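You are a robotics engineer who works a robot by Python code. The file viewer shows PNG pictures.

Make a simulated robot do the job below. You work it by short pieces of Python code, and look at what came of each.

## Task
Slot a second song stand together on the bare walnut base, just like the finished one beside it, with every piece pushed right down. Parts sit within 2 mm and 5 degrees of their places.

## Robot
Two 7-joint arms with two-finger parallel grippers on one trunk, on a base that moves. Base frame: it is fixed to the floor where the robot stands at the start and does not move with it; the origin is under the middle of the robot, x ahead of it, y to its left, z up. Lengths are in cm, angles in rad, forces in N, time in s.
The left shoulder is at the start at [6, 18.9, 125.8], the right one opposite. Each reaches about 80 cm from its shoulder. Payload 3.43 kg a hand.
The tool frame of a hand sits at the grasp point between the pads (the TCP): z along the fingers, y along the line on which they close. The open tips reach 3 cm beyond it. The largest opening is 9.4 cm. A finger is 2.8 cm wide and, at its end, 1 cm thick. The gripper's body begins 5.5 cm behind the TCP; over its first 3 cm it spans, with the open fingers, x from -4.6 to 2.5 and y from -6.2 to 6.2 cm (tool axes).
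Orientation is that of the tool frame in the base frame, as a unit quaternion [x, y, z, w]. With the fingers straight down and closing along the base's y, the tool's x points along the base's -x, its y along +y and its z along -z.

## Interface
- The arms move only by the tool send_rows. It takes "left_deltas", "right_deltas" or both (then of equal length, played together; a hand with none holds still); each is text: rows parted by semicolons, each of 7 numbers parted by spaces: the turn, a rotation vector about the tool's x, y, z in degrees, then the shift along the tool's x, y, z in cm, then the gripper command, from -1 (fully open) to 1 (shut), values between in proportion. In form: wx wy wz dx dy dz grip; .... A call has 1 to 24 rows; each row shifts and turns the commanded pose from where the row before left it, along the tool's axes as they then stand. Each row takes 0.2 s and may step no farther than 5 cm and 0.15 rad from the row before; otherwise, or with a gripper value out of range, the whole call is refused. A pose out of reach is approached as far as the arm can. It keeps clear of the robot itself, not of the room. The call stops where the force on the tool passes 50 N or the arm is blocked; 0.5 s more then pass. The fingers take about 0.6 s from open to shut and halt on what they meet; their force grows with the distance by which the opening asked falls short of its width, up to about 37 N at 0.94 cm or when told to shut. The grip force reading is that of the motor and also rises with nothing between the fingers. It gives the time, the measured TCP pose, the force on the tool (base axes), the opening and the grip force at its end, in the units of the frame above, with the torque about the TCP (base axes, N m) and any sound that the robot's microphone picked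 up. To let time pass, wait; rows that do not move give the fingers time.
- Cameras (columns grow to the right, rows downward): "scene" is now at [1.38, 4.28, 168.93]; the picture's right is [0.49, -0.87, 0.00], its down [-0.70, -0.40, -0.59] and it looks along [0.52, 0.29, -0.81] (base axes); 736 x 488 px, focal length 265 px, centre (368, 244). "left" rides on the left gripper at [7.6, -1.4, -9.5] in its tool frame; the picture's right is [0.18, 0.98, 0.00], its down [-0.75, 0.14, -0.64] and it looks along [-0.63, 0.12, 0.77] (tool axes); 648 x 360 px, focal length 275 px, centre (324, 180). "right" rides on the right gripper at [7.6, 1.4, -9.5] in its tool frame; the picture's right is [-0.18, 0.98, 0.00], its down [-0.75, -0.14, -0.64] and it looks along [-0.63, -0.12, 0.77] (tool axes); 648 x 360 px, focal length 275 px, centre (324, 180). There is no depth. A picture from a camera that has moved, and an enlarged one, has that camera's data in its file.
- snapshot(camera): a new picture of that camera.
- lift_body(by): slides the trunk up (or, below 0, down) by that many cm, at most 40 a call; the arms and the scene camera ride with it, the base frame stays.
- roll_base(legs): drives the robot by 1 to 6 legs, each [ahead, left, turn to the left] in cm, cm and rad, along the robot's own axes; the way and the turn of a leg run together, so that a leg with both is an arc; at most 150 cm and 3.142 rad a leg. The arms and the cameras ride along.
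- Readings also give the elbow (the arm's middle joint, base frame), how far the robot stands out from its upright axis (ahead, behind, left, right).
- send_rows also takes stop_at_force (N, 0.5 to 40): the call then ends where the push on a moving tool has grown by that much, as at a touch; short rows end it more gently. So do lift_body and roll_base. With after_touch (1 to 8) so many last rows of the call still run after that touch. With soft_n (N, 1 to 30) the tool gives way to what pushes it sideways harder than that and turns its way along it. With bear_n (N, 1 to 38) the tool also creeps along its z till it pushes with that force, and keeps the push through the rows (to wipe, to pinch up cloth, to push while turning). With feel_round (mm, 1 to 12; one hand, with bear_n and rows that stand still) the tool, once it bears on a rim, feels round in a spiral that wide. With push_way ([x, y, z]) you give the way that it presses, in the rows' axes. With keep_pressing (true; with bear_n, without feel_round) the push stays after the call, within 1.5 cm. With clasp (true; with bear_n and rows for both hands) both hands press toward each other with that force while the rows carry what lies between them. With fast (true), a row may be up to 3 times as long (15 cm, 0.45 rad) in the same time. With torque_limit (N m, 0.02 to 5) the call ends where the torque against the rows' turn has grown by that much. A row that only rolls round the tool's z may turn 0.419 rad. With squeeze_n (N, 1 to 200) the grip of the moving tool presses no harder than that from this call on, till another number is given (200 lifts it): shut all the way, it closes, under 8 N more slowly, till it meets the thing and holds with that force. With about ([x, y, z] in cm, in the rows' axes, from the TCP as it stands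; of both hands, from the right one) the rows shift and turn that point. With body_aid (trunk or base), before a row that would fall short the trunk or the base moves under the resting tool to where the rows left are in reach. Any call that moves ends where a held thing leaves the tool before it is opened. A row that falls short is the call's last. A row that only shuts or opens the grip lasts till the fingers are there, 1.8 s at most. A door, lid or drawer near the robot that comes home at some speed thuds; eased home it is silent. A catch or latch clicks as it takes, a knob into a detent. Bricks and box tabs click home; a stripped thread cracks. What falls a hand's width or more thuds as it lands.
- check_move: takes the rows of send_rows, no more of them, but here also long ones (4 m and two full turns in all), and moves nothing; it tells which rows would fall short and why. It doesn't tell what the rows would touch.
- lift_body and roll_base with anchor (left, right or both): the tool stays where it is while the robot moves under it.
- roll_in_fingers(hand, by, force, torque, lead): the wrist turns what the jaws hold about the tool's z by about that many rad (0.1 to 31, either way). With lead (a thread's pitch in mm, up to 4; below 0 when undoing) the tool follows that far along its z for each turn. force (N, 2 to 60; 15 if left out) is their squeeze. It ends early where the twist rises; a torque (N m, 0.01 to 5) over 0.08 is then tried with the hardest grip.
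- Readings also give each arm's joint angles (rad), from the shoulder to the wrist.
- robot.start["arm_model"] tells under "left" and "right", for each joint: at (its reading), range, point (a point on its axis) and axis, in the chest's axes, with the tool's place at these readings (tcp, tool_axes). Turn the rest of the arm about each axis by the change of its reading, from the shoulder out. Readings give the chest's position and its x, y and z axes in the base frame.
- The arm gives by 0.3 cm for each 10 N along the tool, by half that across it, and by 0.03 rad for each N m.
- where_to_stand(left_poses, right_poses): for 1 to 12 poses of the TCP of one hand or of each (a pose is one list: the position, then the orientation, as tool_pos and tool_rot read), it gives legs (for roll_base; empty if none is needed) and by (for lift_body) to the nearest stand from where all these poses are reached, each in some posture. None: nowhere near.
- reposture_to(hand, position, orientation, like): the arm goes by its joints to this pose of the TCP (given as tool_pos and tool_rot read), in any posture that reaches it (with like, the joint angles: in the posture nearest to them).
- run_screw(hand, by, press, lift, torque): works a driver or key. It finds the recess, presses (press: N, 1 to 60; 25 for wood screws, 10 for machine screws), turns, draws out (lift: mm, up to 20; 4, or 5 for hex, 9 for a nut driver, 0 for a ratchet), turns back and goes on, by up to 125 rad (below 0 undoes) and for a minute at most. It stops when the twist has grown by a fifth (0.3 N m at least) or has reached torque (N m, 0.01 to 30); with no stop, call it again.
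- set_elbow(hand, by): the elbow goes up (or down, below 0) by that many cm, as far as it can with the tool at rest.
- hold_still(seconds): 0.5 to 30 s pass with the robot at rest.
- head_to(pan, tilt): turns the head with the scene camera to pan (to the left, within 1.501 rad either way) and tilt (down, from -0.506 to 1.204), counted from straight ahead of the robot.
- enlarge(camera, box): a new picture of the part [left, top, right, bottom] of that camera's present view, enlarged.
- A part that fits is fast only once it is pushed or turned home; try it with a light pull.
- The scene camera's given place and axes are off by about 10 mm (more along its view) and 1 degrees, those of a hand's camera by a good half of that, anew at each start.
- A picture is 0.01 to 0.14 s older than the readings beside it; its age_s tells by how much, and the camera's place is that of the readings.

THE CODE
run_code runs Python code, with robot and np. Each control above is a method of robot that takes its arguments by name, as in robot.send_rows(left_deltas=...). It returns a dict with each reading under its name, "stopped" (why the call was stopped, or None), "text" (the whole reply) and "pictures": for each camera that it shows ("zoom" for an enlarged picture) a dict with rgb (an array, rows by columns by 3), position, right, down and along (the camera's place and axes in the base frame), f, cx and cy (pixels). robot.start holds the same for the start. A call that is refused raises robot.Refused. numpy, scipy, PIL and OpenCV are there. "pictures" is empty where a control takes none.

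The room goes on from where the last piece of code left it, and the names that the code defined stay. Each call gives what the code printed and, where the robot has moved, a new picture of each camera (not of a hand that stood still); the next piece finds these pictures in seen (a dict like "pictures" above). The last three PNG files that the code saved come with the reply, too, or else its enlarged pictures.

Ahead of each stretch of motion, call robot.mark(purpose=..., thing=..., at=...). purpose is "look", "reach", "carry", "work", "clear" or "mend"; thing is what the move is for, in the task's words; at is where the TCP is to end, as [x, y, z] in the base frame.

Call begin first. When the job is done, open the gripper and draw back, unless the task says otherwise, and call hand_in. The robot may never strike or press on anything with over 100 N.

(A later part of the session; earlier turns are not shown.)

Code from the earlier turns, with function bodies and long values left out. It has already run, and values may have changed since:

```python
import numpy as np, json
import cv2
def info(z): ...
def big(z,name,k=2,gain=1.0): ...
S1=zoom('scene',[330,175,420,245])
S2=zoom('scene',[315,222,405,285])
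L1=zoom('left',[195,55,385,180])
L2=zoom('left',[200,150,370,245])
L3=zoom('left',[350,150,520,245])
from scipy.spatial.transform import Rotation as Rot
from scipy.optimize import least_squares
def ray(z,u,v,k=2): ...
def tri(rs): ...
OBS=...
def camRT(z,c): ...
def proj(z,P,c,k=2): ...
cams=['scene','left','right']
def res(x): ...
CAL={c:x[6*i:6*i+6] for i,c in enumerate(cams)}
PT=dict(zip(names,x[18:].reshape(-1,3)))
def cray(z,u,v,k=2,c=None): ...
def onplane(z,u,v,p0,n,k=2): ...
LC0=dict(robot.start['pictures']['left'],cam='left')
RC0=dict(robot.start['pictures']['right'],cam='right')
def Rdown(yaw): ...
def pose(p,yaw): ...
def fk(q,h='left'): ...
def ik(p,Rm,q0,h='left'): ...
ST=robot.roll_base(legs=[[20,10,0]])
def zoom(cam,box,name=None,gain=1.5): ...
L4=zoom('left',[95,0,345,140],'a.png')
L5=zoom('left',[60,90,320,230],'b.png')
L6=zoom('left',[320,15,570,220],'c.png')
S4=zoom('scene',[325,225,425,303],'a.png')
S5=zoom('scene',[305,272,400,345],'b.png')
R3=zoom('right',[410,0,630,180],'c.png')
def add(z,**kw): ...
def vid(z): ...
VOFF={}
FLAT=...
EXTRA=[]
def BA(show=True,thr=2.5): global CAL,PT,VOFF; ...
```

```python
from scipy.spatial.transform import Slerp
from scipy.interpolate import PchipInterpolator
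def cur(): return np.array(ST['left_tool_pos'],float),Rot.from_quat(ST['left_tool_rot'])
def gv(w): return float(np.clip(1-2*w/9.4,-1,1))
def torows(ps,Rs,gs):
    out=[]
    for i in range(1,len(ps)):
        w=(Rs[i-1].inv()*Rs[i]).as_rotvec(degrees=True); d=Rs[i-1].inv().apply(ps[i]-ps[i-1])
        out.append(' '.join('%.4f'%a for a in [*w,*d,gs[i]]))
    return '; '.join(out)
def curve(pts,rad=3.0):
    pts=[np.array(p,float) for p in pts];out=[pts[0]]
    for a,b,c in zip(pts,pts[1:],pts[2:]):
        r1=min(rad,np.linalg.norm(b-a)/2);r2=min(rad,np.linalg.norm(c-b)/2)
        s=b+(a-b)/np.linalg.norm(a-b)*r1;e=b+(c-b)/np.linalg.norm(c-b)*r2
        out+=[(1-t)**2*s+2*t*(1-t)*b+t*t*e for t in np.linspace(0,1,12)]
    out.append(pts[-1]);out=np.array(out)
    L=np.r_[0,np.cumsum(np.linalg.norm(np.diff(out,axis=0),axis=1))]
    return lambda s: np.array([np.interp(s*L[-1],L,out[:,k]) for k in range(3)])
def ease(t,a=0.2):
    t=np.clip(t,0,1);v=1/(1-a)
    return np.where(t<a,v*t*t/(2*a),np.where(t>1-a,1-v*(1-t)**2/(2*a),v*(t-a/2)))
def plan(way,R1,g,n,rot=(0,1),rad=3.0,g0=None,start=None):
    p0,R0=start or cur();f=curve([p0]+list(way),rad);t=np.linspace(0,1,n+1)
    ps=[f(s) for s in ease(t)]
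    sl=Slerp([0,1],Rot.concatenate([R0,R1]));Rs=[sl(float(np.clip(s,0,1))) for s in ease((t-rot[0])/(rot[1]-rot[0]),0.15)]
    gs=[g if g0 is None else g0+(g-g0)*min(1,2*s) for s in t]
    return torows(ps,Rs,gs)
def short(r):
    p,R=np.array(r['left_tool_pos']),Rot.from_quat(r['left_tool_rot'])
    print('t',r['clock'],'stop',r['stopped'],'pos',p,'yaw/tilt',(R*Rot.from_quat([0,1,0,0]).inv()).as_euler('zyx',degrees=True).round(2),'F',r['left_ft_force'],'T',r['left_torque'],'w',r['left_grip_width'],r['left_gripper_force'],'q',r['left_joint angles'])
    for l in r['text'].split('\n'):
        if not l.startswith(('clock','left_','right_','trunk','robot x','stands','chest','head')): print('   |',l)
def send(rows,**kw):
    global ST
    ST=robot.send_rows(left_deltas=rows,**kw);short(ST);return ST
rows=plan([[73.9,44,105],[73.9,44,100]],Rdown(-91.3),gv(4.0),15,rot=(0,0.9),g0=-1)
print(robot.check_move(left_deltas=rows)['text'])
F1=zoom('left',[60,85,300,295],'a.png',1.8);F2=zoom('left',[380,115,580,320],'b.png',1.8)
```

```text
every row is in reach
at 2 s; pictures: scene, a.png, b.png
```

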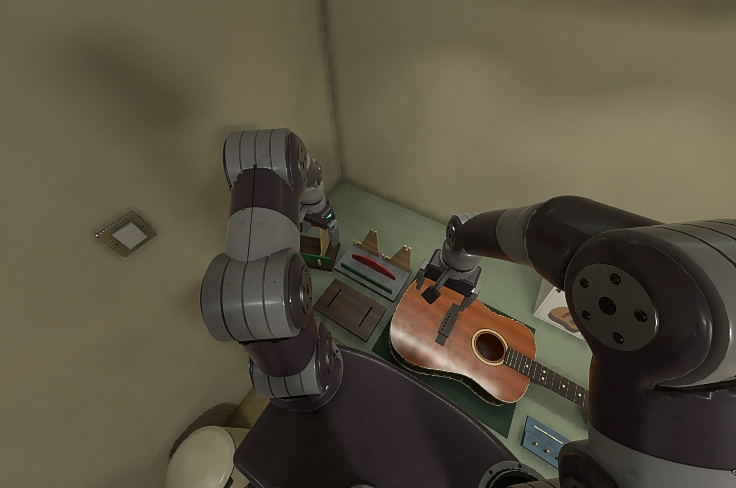

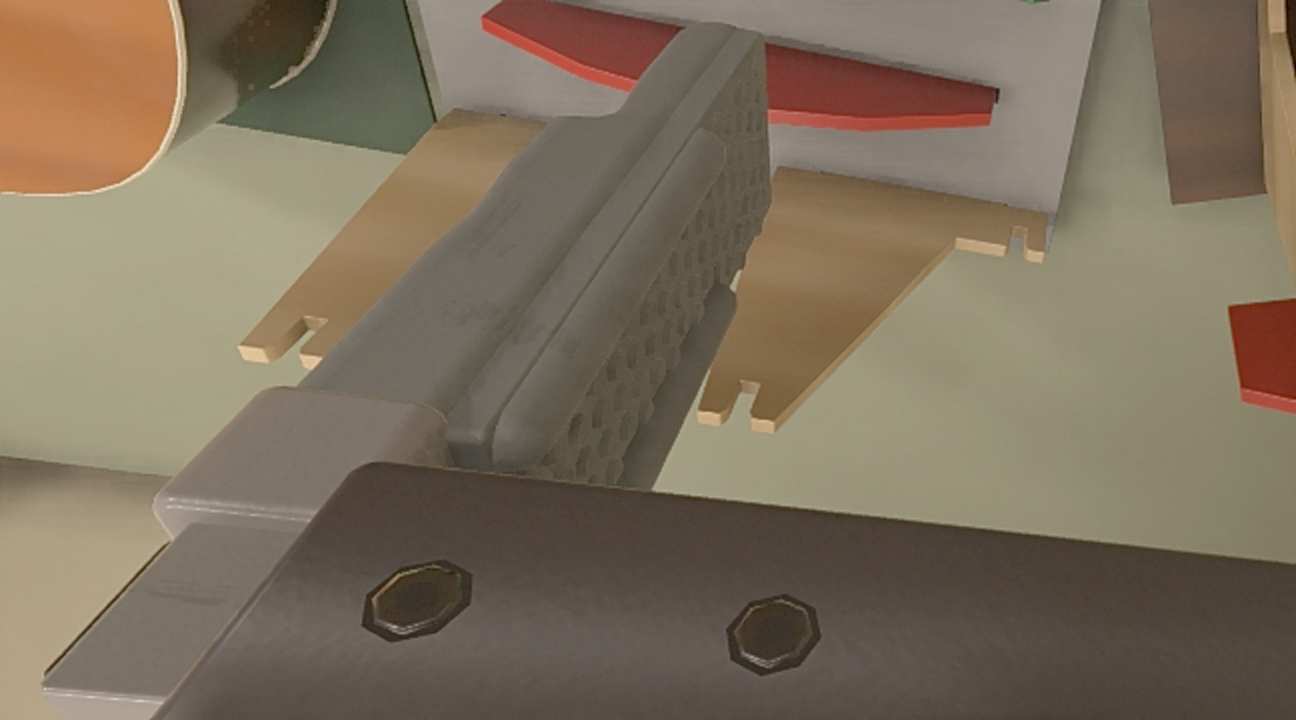

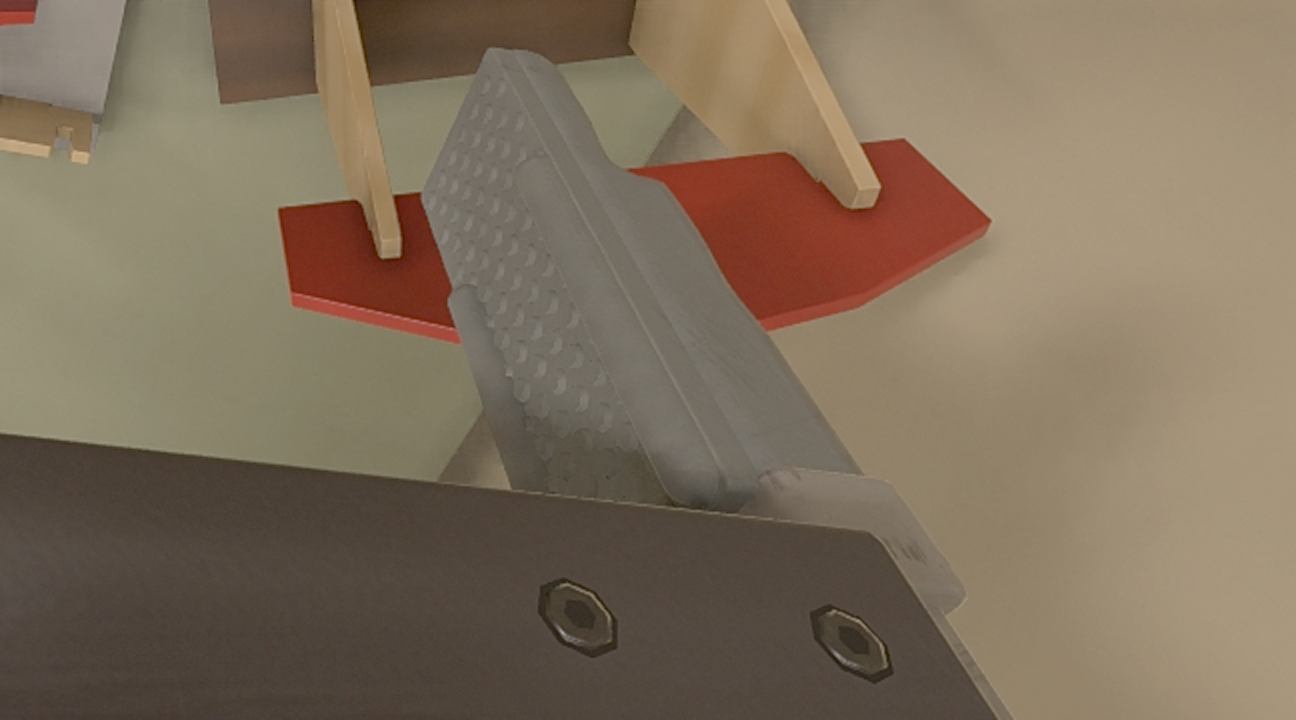

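```python
robot.mark(purpose='reach',thing='first side piece',at=[73.9,43.9,91.3])
send(rows)
```

```text
t 6.2 stop None pos [ 73.89  43.66 100.16] yaw/tilt [-91.3   -0.32  -0.  ] F [-0.3, 0.3, 0.1] T [0.03, 0.01, 0.01] w 4.0 0.0 q [0.3, 0.796, 0.565, 0.969, 0.002, 0.806, -1.897]
   | left joints allow a turn about the tool's z of: [1.047, -4.887]
at 6 s; pictures: scene, left
```

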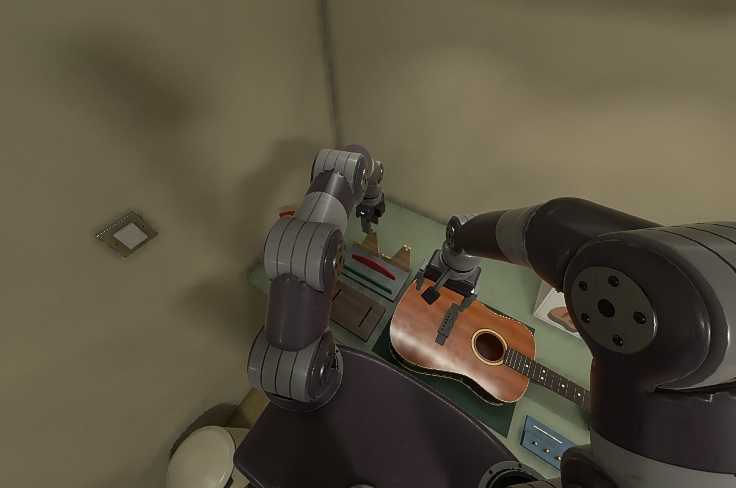

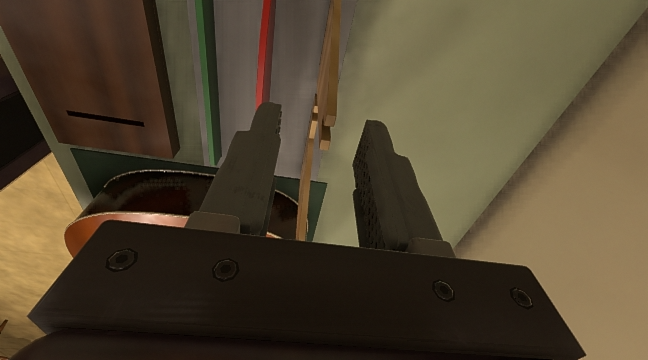

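```python
print(ST['text'])
L7=zoom('left',[45,70,245,180],'a.png',1.8)
L8=zoom('left',[240,60,400,170],'b.png',1.8)
S6=zoom('scene',[335,195,415,275],'c.png')
print(info(L7),info(S6))
```

```text
clock: 6.2
left_tool_pos: [73.89, 43.66, 100.16]
left_tool_rot: [0.715, 0.699, 0.002, 0.002]
left_ft_force: [-0.3, 0.3, 0.1]
left_torque: [0.03, 0.01, 0.01]
left_grip_width: 4.0
left_gripper_force: 0.0
left_joint angles: [0.3, 0.796, 0.565, 0.969, 0.002, 0.806, -1.897]
left_elbow: [52.49, 37.14, 136.72]
right_tool_pos: [54.96, 13.53, 113.0]
right_tool_rot: [0.0, 1.0, 0.0, -0.001]
right_ft_force: [0.4, 0.6, -0.8]
right_torque: [0.0, 0.01, 0.05]
right_grip_width: 9.41
right_gripper_force: 0.0
right_joint angles: [-0.663, 0.293, 0.309, 1.845, -0.002, 0.695, 0.663]
right_elbow: [38.97, 1.08, 152.08]
left joints allow a turn about the tool's z of: [1.047, -4.887]
trunk travel left (down, up): [-82.9, 16.1]
robot x, y, heading: [20.21, 10.38, -0.001]
stands out: [58.6, 26.2, 44.2, 28.0]
chest position: [20.33, 10.06, 125.82]
chest axes: [[1.0, 0.0016, -0.0018], [-0.0016, 1.0, -0.0011], [0.0018, 0.0011, 1.0]]
head pan, tilt: [0.515, 0.934]
{'position': array([ 72.35,  51.58, 109.51]), 'right': array([0.987, 0.161, 0.003]), 'down': array([ 0.121, -0.755,  0.644]), 'along': array([ 0.106, -0.635, -0.765]), 'f': 891.1, 'cx': 904.0, 'cy': 358.2, 'age_s': 0.05, 'rgb': (360, 648, 3), 'cam': 'left', 'tp': array([ 73.89,  43.66, 100.16]), 'tq': array([0.715, 0.699, 0.002, 0.002])} {'position': array([ 21.54,  14.23, 169.06]), 'right': array([ 0.494, -0.869,  0.   ]), 'down': array([-0.7  , -0.398, -0.593]), 'along': array([ 0.515,  0.293, -0.805]), 'f': 1618.5, 'cx': 325.3, 'cy': 298.9, 'age_s': 0.027, 'rgb': (488, 736, 3), 'cam': 'scene', 'tp': array([ 73.89,  43.66, 100.16]), 'tq': array([0.715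, 0.699, 0.002, 0.002])}
at 6 s; pictures: a.png, b.png, c.png
```

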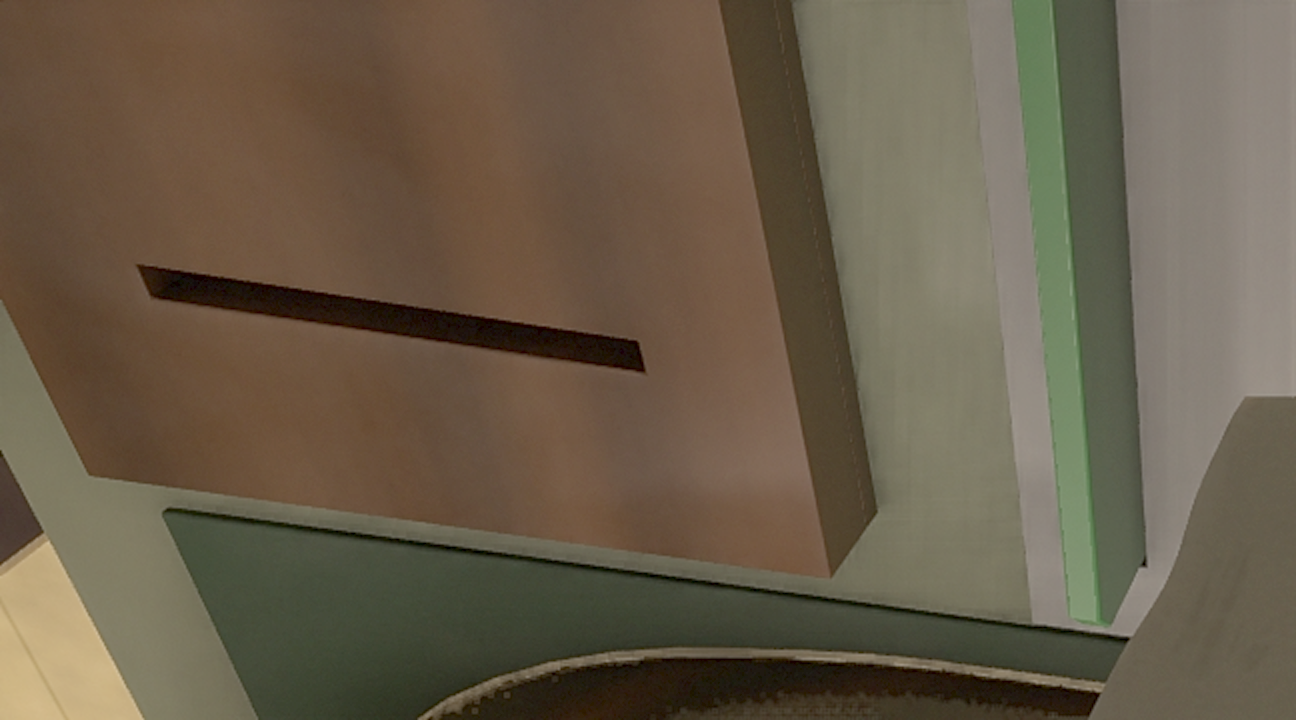

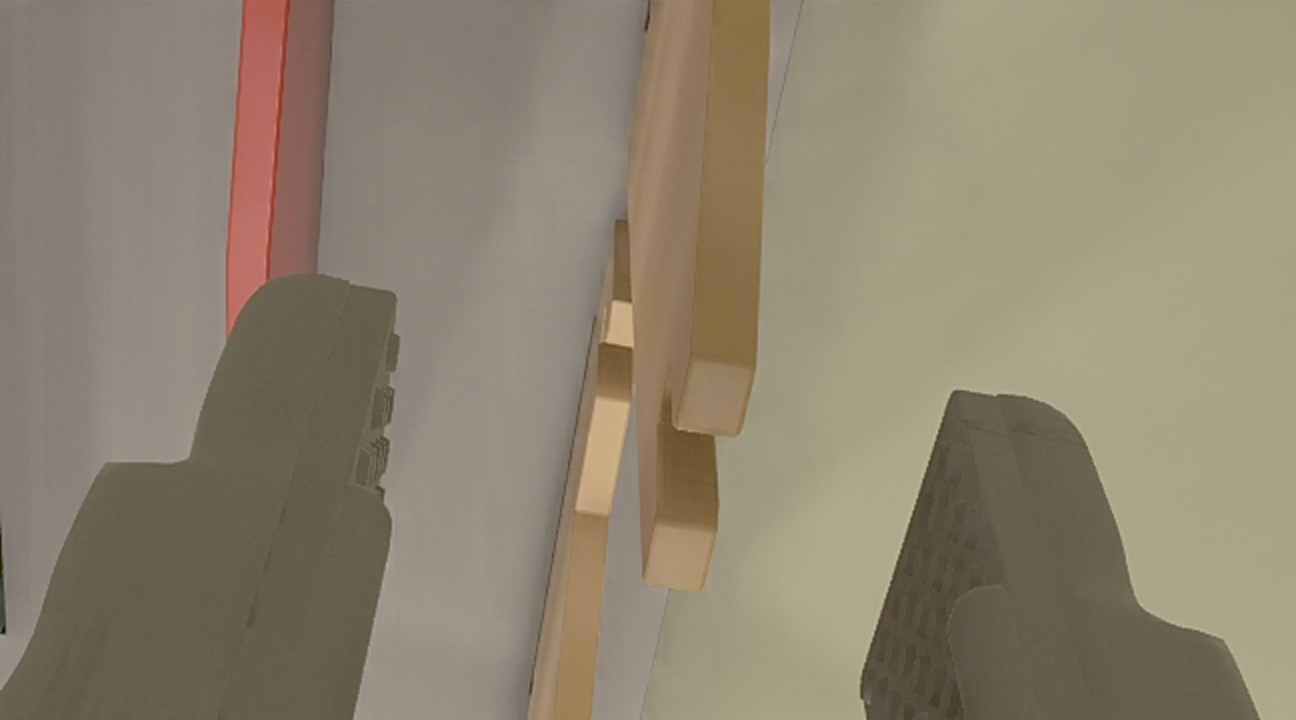

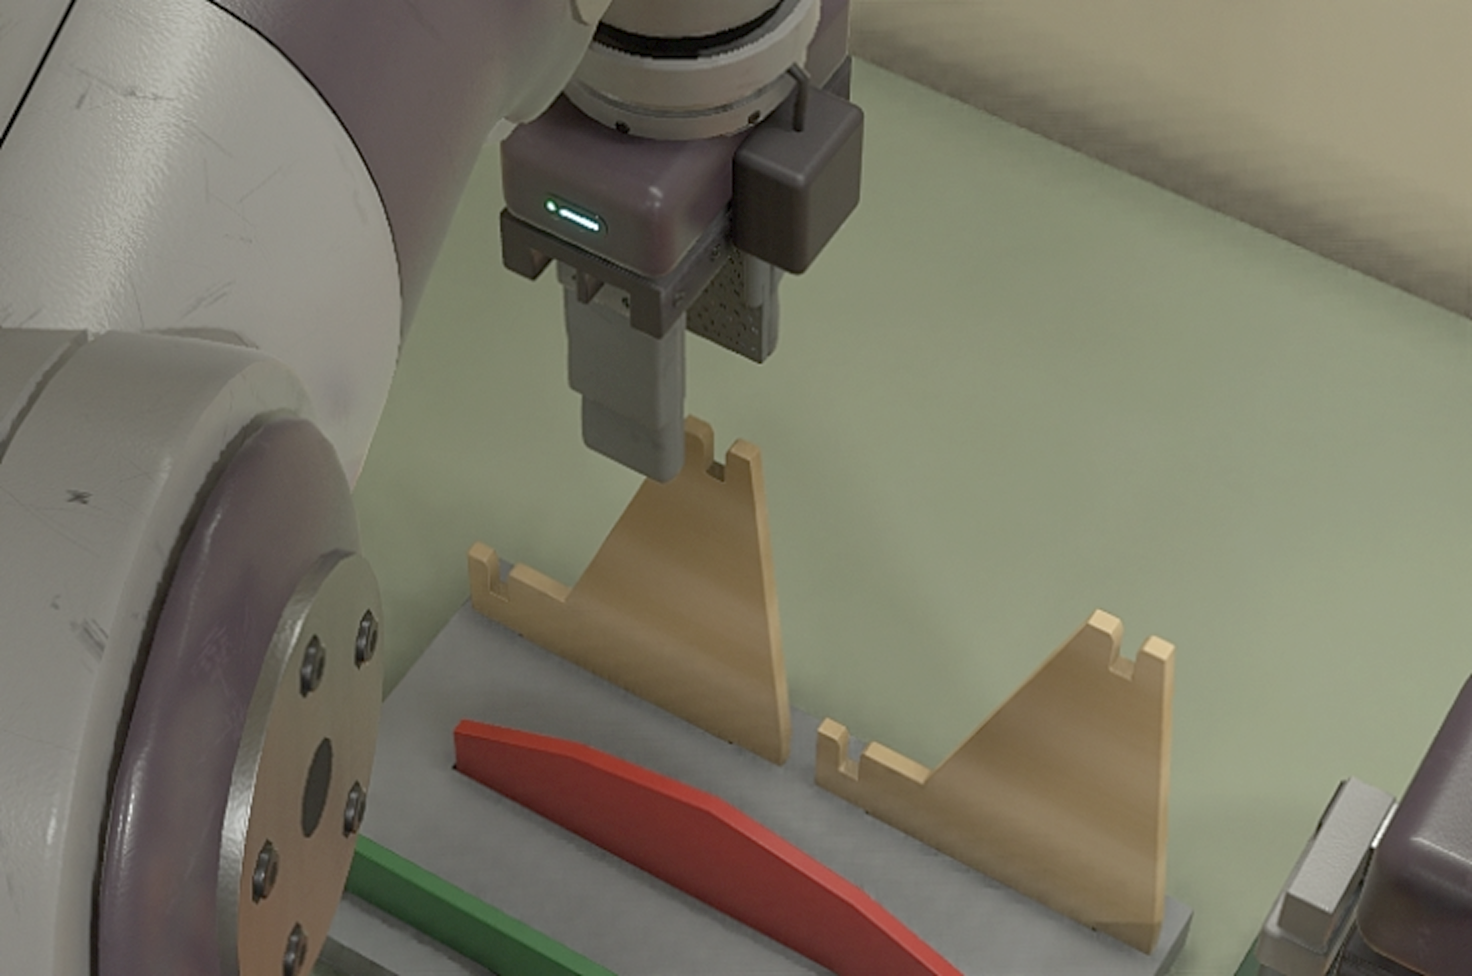

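```python
LC0['tp']=np.array(robot.start['left_tool_pos']);LC0['tq']=np.array(robot.start['left_tool_rot'])
Rs=[];ts=[]
for z in (LC0,L4,L7):
    R,t=camRT(z,np.zeros(6));Rt=Rot.from_quat(z['tq']).as_matrix()
    Rs.append(Rt.T@R);ts.append(R.T@(z['tp']-t));print(Rs[-1].T.ravel().round(4),Rt.T@(t-z['tp']),ts[-1])
RTC=Rot.from_matrix(Rs).mean().as_matrix();TTC=-RTC@np.mean(ts,0);print(RTC.T,TTC)
def tz(z): return dict(z,position=TTC,right=RTC[:,0],down=RTC[:,1],along=RTC[:,2])
def toolpose(z):
    R,t=camRT(z,np.zeros(6));Rt=R@RTC.T;return t-Rt@TTC,Rot.from_matrix(Rt)
def tplane(z,u,v,ax,val,c=None):
    o,d=cray(tz(z),u,v,2,c);return o+d*(val-o[ax])/d[ax]
def fingers(C,P):
    c=C[1]
    a=tplane(L8,396,292,2,3,c);b=tplane(L8,953,390,2,3,c);a2=tplane(F1,764,35,2,3,c);b2=tplane(F2,489,47,2,3,c)
    bo=[tplane(z,u,v,0,2.5,c) for z,u,v in ((F1,418,600),(F1,773,634),(F2,578,617),(F2,851,643))]
    if P is None: print(a,b,a2,b2,bo)
    return np.array([(a[1]+b[1])/.05,(a2[1]+b2[1])/.05,((b2[1]-a2[1])-(b[1]-a[1])-5.40)/.04,(bo[0][1]+bo[3][1])/.05,(bo[1][1]+bo[2][1])/.05,(bo[0][2]-bo[3][2])/.02,(a2[0]-b2[0])/.04])
fingers([0,CAL['left']],None)
EXTRA=[fingers]
add(L7,SR_nl=(135,264),SR_nr=(151,297),SR_fl=(638,342),SR_fr=(646,373),B_nr=(90,475),B_fr=(831,578),G_r0=(1145,562))
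add(L8,A_topf=(690,359),A_topb=(644,583),Bs_toe0=(616,220),Bs_toe1=(608,300),Bs_knee=(576,511))
BA()
fingers([0,CAL['left']],None)
for v in VOFF: print(v[0],VOFF[v][:3],np.degrees(VOFF[v][3:]))
```

```text
[ 0.182  0.983 -0.001 -0.754  0.139 -0.642 -0.631  0.117  0.767] [ 7.652 -1.374 -9.492] [-0.048 -0.127 12.268]
[ 0.182  0.983 -0.    -0.754  0.139 -0.641 -0.631  0.117  0.767] [ 7.673 -1.377 -9.404] [-0.043 -0.052 12.215]
[ 0.183  0.983  0.002 -0.752  0.142 -0.643 -0.633  0.116  0.765] [ 7.884 -1.666 -9.359] [ 0.213  0.145 12.347]
[[ 0.182  0.983  0.   ]
 [-0.754  0.14  -0.642]
 [-0.631  0.117  0.767]] [ 7.736 -1.472 -9.418]
[ 1.735 -2.501  3.   ] [1.703 1.781 3.   ] [ 1.711 -5.264  3.   ] [1.697 4.547 3.   ] [array([ 2.5  , -4.583, -6.462]), array([ 2.5  , -2.634, -6.467]), array([ 2.5  ,  2.09 , -6.476]), array([ 2.5  ,  4.016, -6.479])]
cost 155.23622915321766 296
scene [ 1.094 -0.807  2.246] [-0.527 -1.207 -0.563] sd [0.169 0.164 0.152] [0.095 0.106 0.092]
left [0.16  0.317 0.44 ] [0.145 0.377 0.147] sd [0.02  0.065 0.078] [0.069 0.084 0.074]
right [ 0.725 -0.252  0.037] [-0.528 -0.033  0.053] sd [0.097 0.113 0.113] [0.103 0.114 0.096]
B_nl [44.66  50.081 80.631] [0.06 0.05 0.12] []
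B_nr [44.157 28.18  80.64 ] [0.05 0.04 0.12] []
B_fl [57.776 49.812 80.627] [0.05 0.05 0.12] []
B_fr [57.259 27.872 80.62 ] [0.05 0.04 0.12] []
Bb_nl [44.567 50.029 78.488] [0.1  0.08 0.22] []
Bb_nr [44.164 28.198 78.344] [0.06 0.05 0.12] []
SL_nl [47.101 45.888 80.628] [0.05 0.04 0.12] []
SL_nr [47.087 45.246 80.638] [0.05 0.04 0.12] []
SL_fl [55.166 45.694 80.631] [0.05 0.04 0.12] []
SL_fr [55.147 45.074 80.638] [0.05 0.04 0.12] []
SR_nl [46.784 32.914 80.64 ] [0.05 0.04 0.11] []
SR_nr [46.784 32.271 80.641] [0.05 0.04 0.11] []
SR_fl [54.867 32.724 80.635] [0.05 0.04 0.11] []
SR_fr [54.847 32.084 80.637] [0.05 0.04 0.11] []
K_nl [61.504 52.951 80.228] [0.05 0.06 0.12] []
G_l0 [63.131 50.953 80.292] [0.05 0.05 0.12] []
G_r0 [62.749 28.921 80.181] [0.05 0.05 0.12] [('left', 1145, 562, array([-25.5,  -4.4]))]
G_rt [62.769 29.588 83.028] [0.05 0.05 0.12] [('scene', 921, 806, array([4.6, 4.9]))]
R_l0 [68.59  49.304 80.275] [0.05 0.05 0.12] []
R_r0 [68.24  30.317 80.205] [0.05 0.05 0.13] []
R_top [68.439 39.815 85.672] [0.06 0.05 0.12] []
R_lt [68.681 49.311 82.323] [0.05 0.05 0.12] [('left', 1001, 560, array([ 0.6, -4. ]))]
R_rt [68.27  30.385 82.412] [0.05 0.05 0.12] []
A_toe0 [74.082 52.243 80.463] [0.07 0.07 0.13] []
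A_toe1 [74.281 52.332 83.3  ] [0.07 0.07 0.13] []
A_knee [74.097 48.499 83.466] [0.06 0.06 0.12] []
A_topf [74.033 44.118 95.219] [0.04 0.05 0.1 ] []
A_topb [74.01  41.737 95.149] [0.04 0.05 0.1 ] [('right', 973, 668, array([ 0.6, -3.3])), ('left', 715, 585, array([ 0.3, -2.8]))]
K_nr [60.944 27.041 80.196] [0.05 0.05 0.12] []
G_lt [63.072 50.396 83.277] [0.07 0.05 0.17] []
Bs_heel [73.676 27.16  80.325] [0.06 0.05 0.13] []
A_heel [73.974 40.344 80.311] [0.06 0.05 0.13] []
A_tabb [73.941 42.182 80.235] [0.06 0.06 0.13] []
Bs_tabb [73.605 29.009 80.286] [0.06 0.05 0.13] []
Bs_topb [73.686 28.555 95.192] [0.05 0.05 0.11] []
A_tabf [74.12  50.447 80.236] [0.07 0.07 0.13] []
A_nb1 [73.975 43.278 93.644] [0.07 0.05 0.12] []
A_nb2 [73.949 42.644 93.666] [0.07 0.05 0.12] []
K_fr [75.732 26.68  80.246] [0.08 0.06 0.13] []
Bs_toe0 [73.91  39.069 80.311] [0.04 0.05 0.13] []
Bs_toe1 [73.841 39.104 83.498] [0.04 0.05 0.12] []
Bs_knee [73.804 35.305 83.42 ] [0.04 0.05 0.12] []
Bs_topf [73.708 30.964 95.257] [0.17 0.08 0.23] []
Bs_tabf [73.78  37.287 80.251] [0.08 0.06 0.13] []
F_nr [60.049 53.434 80.628] [0.05 0.06 0.12] [('right', 1227, 13, array([1. , 3.1]))]
F_fr [72.482 57.655 80.631] [0.06 0.07 0.12] [('right', 1180, 362, array([1.3, 2.6]))]
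F_nl [53.047 74.188 80.63 ] [0.08 0.1  0.11] []
[ 1.401 -2.087  3.   ] [1.379 2.094 3.   ] [ 1.371 -4.786  3.   ] [1.379 4.795 3.   ] [array([ 2.5  , -3.919, -6.452]), array([ 2.5  , -2.148, -6.453]), array([ 2.5  ,  2.155, -6.455]), array([ 2.5  ,  3.915, -6.456])]
left [ 0.013 -0.01  -0.013] [ 0.    -0.019 -0.015]
left [-0.003  0.004  0.009] [0.001 0.041 0.016]
left [0.006 0.011 0.006] [-0.001  0.002  0.008]
right [-0.021  0.007  0.005] [-0.017 -0.056  0.004]
right [ 0.026 -0.008 -0.005] [ 0.009  0.055 -0.002]
scene [-0.003 -0.004  0.024] [ 0.008 -0.013  0.012]
scene [ 0.005  0.003 -0.022] [-0.012  0.007 -0.016]
at 6 s; pictures: none, as the robot has not moved
```

```python
rr=robot.snapshot(camera='right');print(rr['text'])
print(R3['position'],rr['pictures']['right']['position'],R3['along'],rr['pictures']['right']['along'])
print(S4['position'],S6['position'])
np.set_printoptions(precision=4)
def fkw(q,cp,ca,h):
    t,R,_=fk(q,h);A=np.array(ca).T;return np.array(cp)+A@t,A@R
s=robot.start
data=[(s['left_joint angles'],s['chest position'],s['chest axes'],'left',s['left_tool_pos'],LC0),
([0.618,0.171,0.908,1.332,0.0,0.733,-0.618],[20.38,10.2,125.64],[[1.0,0.0016,-0.0025],[-0.0016,1.0,-0.0021],[0.0025,0.0021,1.0]],'left',[57.95,51.68,107.33],L4),
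(ST['left_joint angles'],ST['chest position'],ST['chest axes'],'left',ST['left_tool_pos'],L7),
(s['right_joint angles'],s['chest position'],s['chest axes'],'right',s['right_tool_pos'],RC0),
([-0.661,0.312,0.271,1.866,0.0,0.695,0.661],[20.38,10.2,125.64],[[1.0,0.0016,-0.0025],[-0.0016,1.0,-0.0021],[0.0025,0.0021,1.0]],'right',[55.13,13.7,112.94],R3),
(ST['right_joint angles'],ST['chest position'],ST['chest axes'],'right',ST['right_tool_pos'],rr['pictures']['right'])]
for q,cp,ca,h,tp,z in data:
    t,R=fkw(q,cp,ca,h);print(h,'fk',t,'read-fk',np.array(tp)-t,'cam-fk',z['position']-R@np.array([7.62,-1.42 if h=='left' else 1.42,-9.5])-t)
np.set_printoptions(precision=3)
```

```text
taken
[ 47.5   15.25 122.4 ] [ 47.3   15.23 122.44] [ 0.628 -0.12  -0.769] [ 0.629 -0.118 -0.769]
[ 21.66  14.4  168.92] [ 21.54  14.23 169.06]
left fk [ 37.6923  41.5002 107.5711] read-fk [ 0.0977  0.0698 -0.2111] cam-fk [ 0.0835  0.1173 -0.2049]
left fk [ 57.8593  51.513  107.3465] read-fk [ 0.0907  0.167  -0.0165] cam-fk [ 0.0463  0.2071 -0.1055]
left fk [ 73.6127  43.5313 100.2486] read-fk [ 0.2773  0.1287 -0.0886] cam-fk [ 0.0277  0.4017 -0.2355]
right fk [ 34.7181   3.5447 113.1352] read-fk [ 0.1819  0.1353 -0.2052] cam-fk [-0.0006  0.2741 -0.117 ]
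right fk [ 54.9443  13.5527 112.9906] read-fk [ 0.1857  0.1473 -0.0506] cam-fk [ 0.1481  0.268  -0.1113]
right fk [ 54.8773  13.4642 113.105 ] read-fk [ 0.0827  0.0658 -0.105 ] cam-fk [ 0.0464  0.3598 -0.1641]
at 6 s; pictures: none, as the robot has not moved
```

```python
S4b=zoom('scene',[325,225,425,303]);R3b=zoom('right',[410,0,630,180])
def gray(z): return cv2.cvtColor(z['rgb'],cv2.COLOR_RGB2GRAY)
def track(za,zb,names):
    pts=np.array([[(u/2-.5,v/2-.5) for z,u,v in OBS[n] if z is za][0] for n in names],np.float32)
    a=gray(za).astype(np.float32);b=gray(zb).astype(np.float32);out={}
    for n,p in zip(names,pts):
        x,y=np.round(p).astype(int);h=12
        t=a[y-h:y+h+1,x-h:x+h+1];w=b[y-h-8:y+h+9,x-h-8:x+h+9]
        m=cv2.matchTemplate(w,t,cv2.TM_CCOEFF_NORMED);j,i=np.unravel_index(m.argmax(),m.shape)
        if min(i,j)==0 or max(i,j)==16: continue
        dx=i-8+.5*(m[j,i-1]-m[j,i+1])/(m[j,i-1]-2*m[j,i]+m[j,i+1]);dy=j-8+.5*(m[j-1,i]-m[j+1,i])/(m[j-1,i]-2*m[j,i]+m[j+1,i])
        out[n]=(2*dx,2*dy,m.max())
    return out
for za,zb,ns in ((S4,S4b,['A_topb','Bs_topb','R_rt','A_knee','Bs_knee','R_lt']),(R3,R3b,['K_nr','K_nl','R_lt','A_knee','B_fr'])):
    for n,d in track(za,zb,ns).items():
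        print(n,np.array(d),'pred',proj(zb,PT[n],CAL[za['cam']])[0]-proj(za,PT[n],CAL[za['cam']])[0],'px/cm',round(2*za['f']/np.linalg.norm(PT[n]-za['position'])))
```

```text
A_topb [-1.242  1.652  0.866] pred [-1.872  1.594] px/cm 35
Bs_topb [-2.469  1.584  0.98 ] pred [-3.027  0.87 ] px/cm 36
R_rt [-2.206  0.31   0.995] pred [-2.1    0.384] px/cm 33
A_knee [-1.764  1.775  0.97 ] pred [-1.057  1.56 ] px/cm 31
Bs_knee [-1.372  1.059  0.984] pred [-1.927  0.977] px/cm 32
R_lt [-0.648  1.789  0.981] pred [-0.818  1.258] px/cm 32
K_nr [0.4   1.431 0.992] pred [-3.72   3.752] px/cm 24
K_nl [-2.602  1.269  0.994] pred [-9.585  4.281] px/cm 19
R_lt [-2.459  0.438  0.972] pred [-7.719  2.504] px/cm 19
A_knee [-0.929  0.412  0.957] pred [-6.958  1.48 ] px/cm 19
B_fr [0.733 1.664 0.992] pred [-4.081  4.618] px/cm 25
at 6 s; pictures: 033_zoom.png, 034_zoom.png
```

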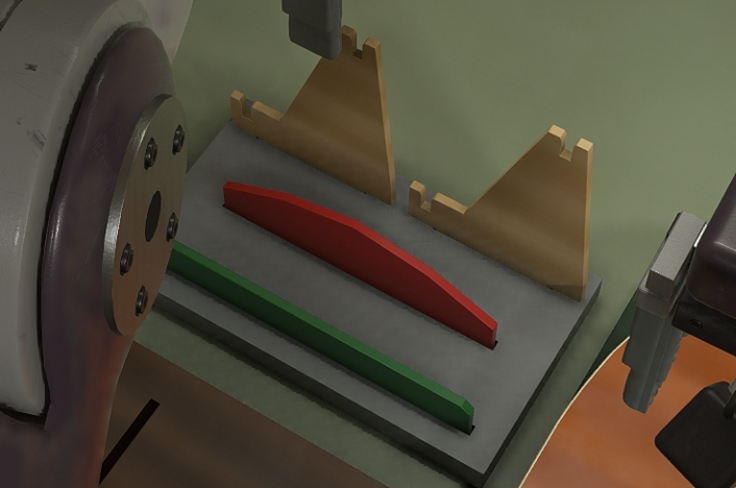

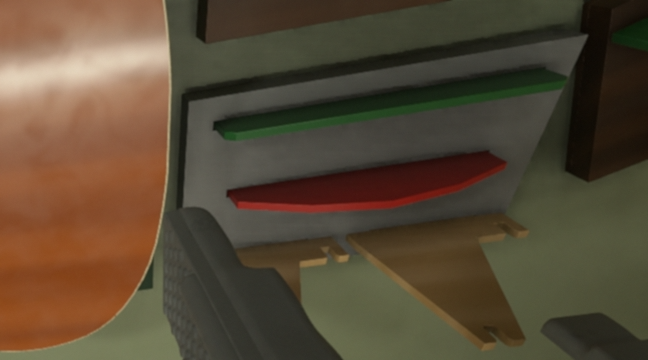

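```python
TTC=np.array([7.62,-1.42,-9.5])
OBS['G_r0']=[o for o in OBS['G_r0'] if o[0] is not L7]
OBS['G_rt']=[o for o in OBS['G_rt'] if o[0] is not S4]
def fingers2(C,P):
    c=C[1];a=tplane(F1,764,35,2,3,c);b=tplane(F2,489,47,2,3,c)
    return np.r_[fingers(C,P),((a[0]+b[0])/2-1.38)/.06]
EXTRA=[fingers2]
def BA(show=True,thr=2.5):
    global CAL,PT,VOFF
    names=[n for n in OBS if len({vid(o[0]) for o in OBS[n]})>1]
    views=sorted({vid(o[0]) for n in names for o in OBS[n]})
    grp={}
    for i,n in enumerate(names):
        for z,u,v in OBS[n]: grp.setdefault(id(z),[z,[],[]]); grp[id(z)][1].append(i); grp[id(z)][2].append((u,v))
    G=[(z,views.index(vid(z)),cams.index(z['cam']),np.array(i),np.array(uv,float)) for z,i,uv in grp.values()]
    LV={k:z for z,k,c,i,uv in G if c==1}
    nv=len(views);o=18+6*nv
    SV=np.array([[.06]*3+[.001]*3 if v[0]=='scene' else [.08]*3+[.0017]*3 for v in views])
    def res(x):
        C=x[:18].reshape(3,6);V=x[18:o].reshape(-1,6);P=x[o:].reshape(-1,3)
        r=[((proj(z,P[i],C[c]+V[k])-uv)/1.2).ravel() for z,k,c,i,uv in G]
        r+=[C[0]/[.7,.7,1.2,.012,.012,.012],(C[1:]/[.35,.35,.6,.007,.007,.007]).ravel(),(V/SV).ravel()]
        for k,z in LV.items():
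            R,t=camRT(z,V[k]);Rt=R@RTC.T;r+=[(t-Rt@TTC-z['tp'])/.08,(Rot.from_quat(z['tq']).inv()*Rot.from_matrix(Rt)).as_rotvec()/.002]
        for g,s in FLAT:
            zs=P[[names.index(n) for n in g if n in names],2]; r.append((zs-zs.mean())/s)
        for e in EXTRA: r.append(np.atleast_1d(e(C,dict(zip(names,P)))))
        return np.concatenate(r)
    x0=np.r_[np.concatenate([CAL[c] for c in cams]),np.concatenate([VOFF.get(v,np.zeros(6)) for v in views]),np.concatenate([PT[n] if n in PT else tri([cray(*a) for a in OBS[n]])[0] for n in names])]
    sol=least_squares(res,x0,loss='soft_l1',f_scale=1.5,x_scale='jac',max_nfev=30);x=sol.x
    sd=np.sqrt(np.diag(np.linalg.inv(sol.jac.T@sol.jac)))
    CAL={c:x[6*i:6*i+6] for i,c in enumerate(cams)};VOFF=dict(zip(views,x[18:o].reshape(-1,6)));PT=dict(zip(names,x[o:].reshape(-1,3)))
    print('cost',sol.cost,len(sol.fun)-len(x))
    for i,c in enumerate(cams): print(c,CAL[c][:3],np.degrees(CAL[c][3:]),'sd',sd[6*i:6*i+3],np.degrees(sd[6*i+3:6*i+6]))
    for i,n in enumerate(names):
        e=[(z['cam'],u,v,np.round(proj(z,PT[n],CAL[z['cam']]+VOFF[vid(z)])[0]-[u,v],1)) for z,u,v in OBS[n]]
        bad=[a for a in e if np.abs(a[3]).max()>thr]
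        if show or bad: print(n,PT[n],sd[o+3*i:o+3*i+3].round(2),bad)
for z in (L1,L2,L3): z['tp']=LC0['tp'];z['tq']=LC0['tq']
BA()
fingers([0,CAL['left']],None)
for v in VOFF: print(v[0],VOFF[v][:3],np.degrees(VOFF[v][3:]))
def ypr(R): return (R*Rot.from_quat([0,1,0,0]).inv()).as_euler('zyx',degrees=True).round(2)
def vispose(z,v=None):
    R,t=camRT(z,VOFF[vid(z)] if v is None else v);Rt=R@RTC.T;return t-Rt@TTC,Rot.from_matrix(Rt)
for z in (L1,L4,L7): p,R=vispose(z);print(p,ypr(R),z['tp'])
```

```text
cost 111.29706471174677 311
scene [ 1.158 -0.592  2.046] [-0.451 -1.184 -0.579] sd [0.191 0.176 0.208] [0.103 0.117 0.106]
left [0.125 0.159 0.428] [0.091 0.386 0.145] sd [0.022 0.051 0.088] [0.086 0.101 0.085]
right [ 0.515 -0.278  0.033] [-0.537 -0.032  0.064] sd [0.134 0.131 0.139] [0.123 0.129 0.122]
B_nl [44.635 50.002 80.496] [0.07 0.06 0.12] []
B_nr [44.134 28.042 80.501] [0.07 0.06 0.12] []
B_fl [57.791 49.74  80.494] [0.07 0.06 0.12] []
B_fr [57.274 27.734 80.488] [0.07 0.07 0.12] []
Bb_nl [44.547 49.951 78.343] [0.1  0.09 0.23] []
Bb_nr [44.145 28.064 78.188] [0.08 0.07 0.13] []
SL_nl [47.083 45.801 80.493] [0.07 0.06 0.12] []
SL_nr [47.068 45.158 80.503] [0.07 0.06 0.12] []
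SL_fl [55.175 45.61  80.496] [0.07 0.06 0.12] []
SL_fr [55.156 44.988 80.503] [0.07 0.06 0.12] []
SR_nl [46.768 32.791 80.502] [0.07 0.06 0.12] []
SR_nr [46.768 32.146 80.503] [0.07 0.06 0.12] []
SR_fl [54.876 32.6   80.499] [0.07 0.06 0.12] []
SR_fr [54.856 31.958 80.502] [0.07 0.06 0.12] []
K_nl [61.527 52.884 80.105] [0.07 0.07 0.13] []
G_l0 [63.159 50.882 80.169] [0.07 0.07 0.13] []
G_r0 [62.729 28.815 80.093] [0.07 0.07 0.13] []
G_rt [62.807 29.43  82.871] [0.07 0.07 0.12] [('scene', 967, 884, array([-0.1,  3.2]))]
R_l0 [68.637 49.229 80.155] [0.08 0.07 0.13] []
R_r0 [68.281 30.19  80.091] [0.08 0.07 0.13] []
R_top [68.486 39.715 85.558] [0.08 0.07 0.13] []
R_lt [68.727 49.237 82.206] [0.08 0.07 0.13] [('left', 1001, 560, array([ 0.6, -4.1]))]
R_rt [68.307 30.259 82.304] [0.08 0.07 0.13] []
A_toe0 [74.151 52.18  80.342] [0.1  0.08 0.14] []
A_toe1 [74.349 52.271 83.182] [0.1  0.09 0.14] []
A_knee [74.163 48.424 83.351] [0.09 0.08 0.13] []
A_topf [74.094 44.03  95.133] [0.07 0.06 0.11] []
A_topb [74.07  41.637 95.065] [0.07 0.07 0.11] [('right', 973, 668, array([ 0.6, -3.4])), ('left', 715, 585, array([ 0.5, -2.6]))]
K_nr [60.963 26.907 80.074] [0.07 0.07 0.13] []
G_lt [63.093 50.324 83.169] [0.09 0.07 0.17] []
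Bs_heel [73.733 27.025 80.217] [0.09 0.08 0.14] []
A_heel [74.034 40.244 80.199] [0.09 0.07 0.14] []
A_tabb [74.002 42.088 80.123] [0.09 0.07 0.13] []
Bs_tabb [73.663 28.878 80.175] [0.09 0.08 0.13] []
Bs_topb [73.723 28.42  95.122] [0.08 0.08 0.11] []
A_tabf [74.185 50.377 80.121] [0.09 0.08 0.13] []
A_nb1 [74.017 43.185 93.57 ] [0.09 0.07 0.12] []
A_nb2 [73.991 42.549 93.593] [0.09 0.07 0.12] []
K_fr [75.8   26.546 80.131] [0.1  0.09 0.14] []
Bs_toe0 [73.987 38.969 80.185] [0.08 0.07 0.14] []
Bs_toe1 [73.913 39.003 83.381] [0.08 0.07 0.13] []
Bs_knee [73.874 35.192 83.306] [0.08 0.07 0.13] []
Bs_topf [73.751 30.838 95.178] [0.18 0.1  0.23] []
Bs_tabf [73.842 37.181 80.136] [0.1  0.08 0.14] []
F_nr [60.072 53.374 80.494] [0.07 0.07 0.12] [('right', 1227, 13, array([0.9, 2.9]))]
F_fr [72.556 57.614 80.496] [0.09 0.09 0.12] [('right', 1180, 362, array([1.2, 2.7]))]
F_nl [53.042 74.173 80.495] [0.09 0.12 0.12] []
[ 1.395 -2.088  3.   ] [1.374 2.092 3.   ] [ 1.366 -4.785  3.   ] [1.374 4.792 3.   ] [array([ 2.5  , -3.923, -6.445]), array([ 2.5  , -2.153, -6.447]), array([ 2.5  ,  2.152, -6.45 ]), array([ 2.5  ,  3.912, -6.451])]
left [-0.015 -0.    -0.029] [-0.029 -0.058 -0.033]
left [-0.03   0.081  0.004] [-0.025  0.026  0.008]
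left [0.067 0.2   0.057] [0.022 0.057 0.044]
right [-0.056  0.003 -0.002] [-0.006 -0.034 -0.006]
right [ 0.085 -0.015  0.002] [-0.018  0.032  0.01 ]
scene [-0.005  0.004  0.037] [-0.005 -0.011  0.012]
scene [ 0.011 -0.008 -0.033] [ 0.002  0.006 -0.016]
[ 37.742  41.593 107.372] [ 0.07  0.13 -0.11] [ 37.79  41.57 107.36]
[ 57.96   51.712 107.279] [ 0.21  0.27 -0.17] [ 57.95  51.68 107.33]
[ 73.752  43.742 100.113] [-91.23  -0.3   -0.08] [ 73.89  43.66 100.16]
at 6 s; pictures: none, as the robot has not moved
```

```python
def still(g,n=1): return '; '.join(['0 0 0 0 0 0 %.4f'%g]*n)
rows=plan([[74.35,44.1,97.5],[74.35,44.1,91.0]],Rdown(-91.3),gv(3.0),7,rot=(0,0.5),start=vispose(L7),g0=gv(4.0))+'; '+still(1)
robot.mark(purpose='reach',thing='first side piece',at=[74.35,44.1,91.0])
send(rows)
GA=zoom('left',[240,0,400,170],'a.png',1.8)
GAw=zoom('left',[0,0,320,180],'b.png',1.8)
GAr=zoom('right',[480,95,630,200],'c.png',1.8)
```

```text
t 8.6 stop None pos [74.34 44.16 91.08] yaw/tilt [-91.62   0.16   0.16] F [0.1, 0.3, -0.1] T [0.02, -0.02, 0.04] w 0.96 36.8 q [0.302, 1.077, 0.524, 0.805, -0.005, 0.737, -1.901]
   | left joints allow a turn about the tool's z of: [1.047, -4.887]
at 9 s; pictures: scene, left, a.png, b.png, c.png
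```

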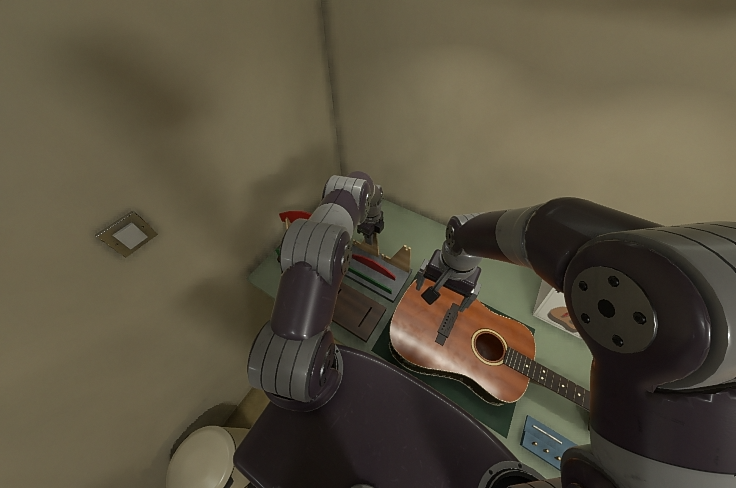

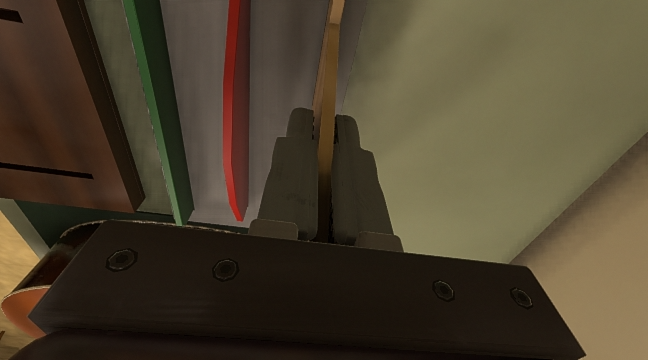

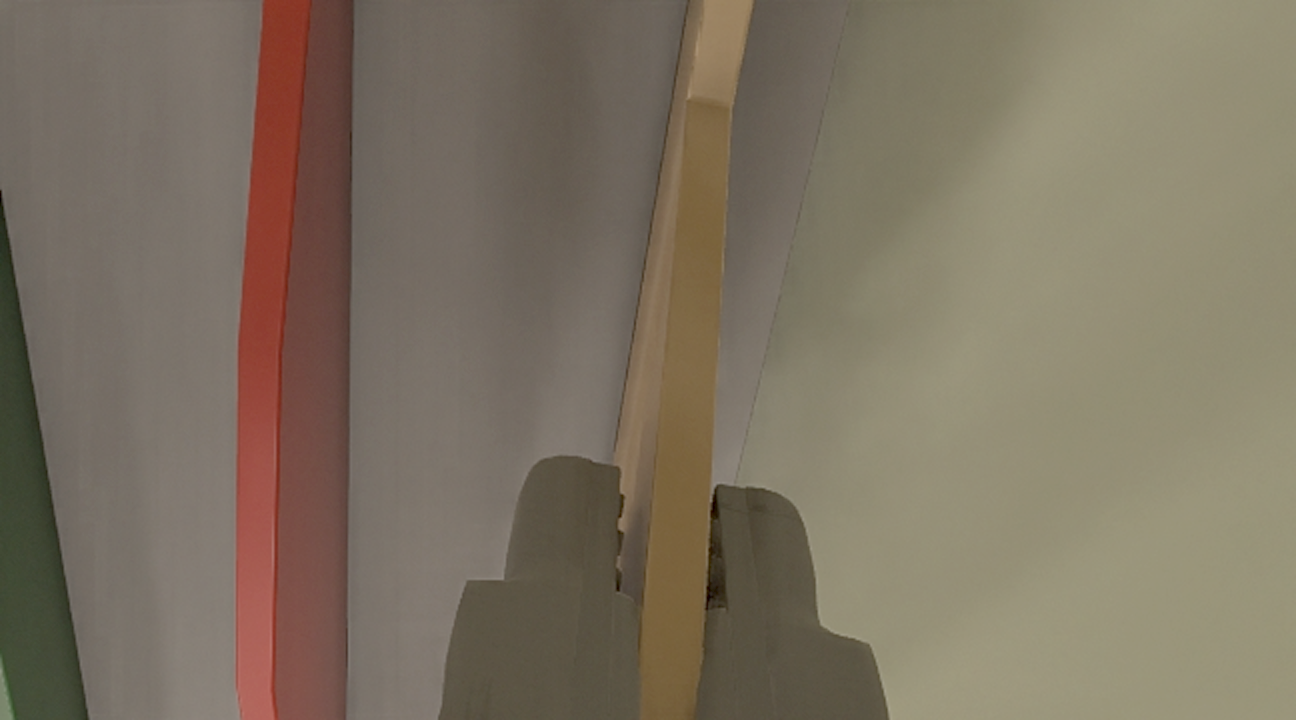

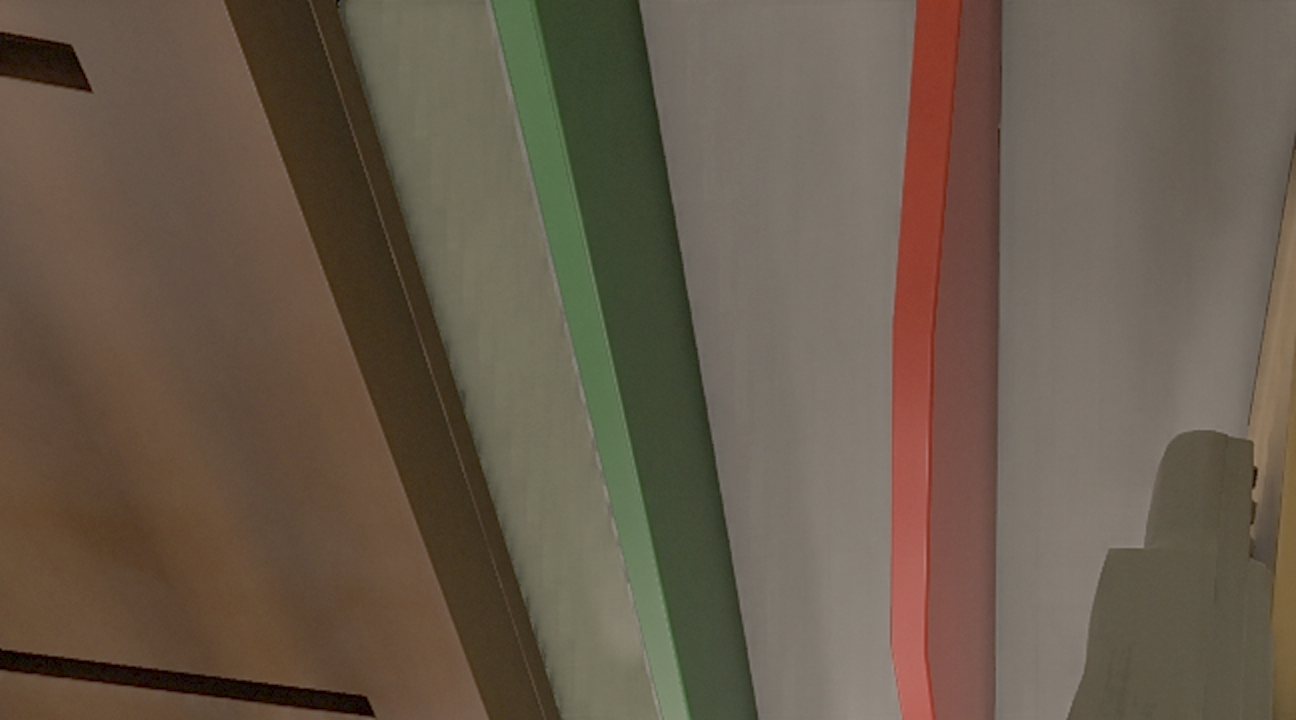

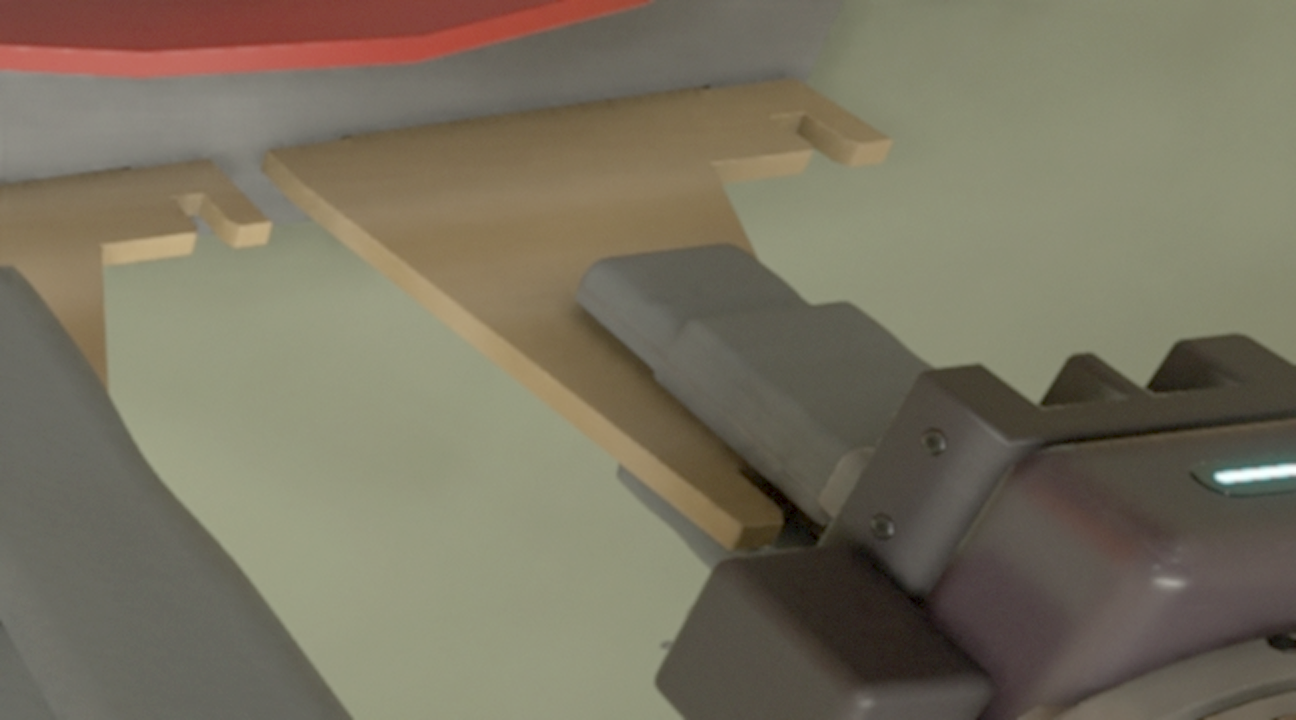

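```python
GAx=zoom('left',[40,130,280,235],'a.png',1.8)
GAs=zoom('scene',[340,215,420,300],'b.png',1.6)
```

```text
at 9 s; pictures: a.png, b.png
```

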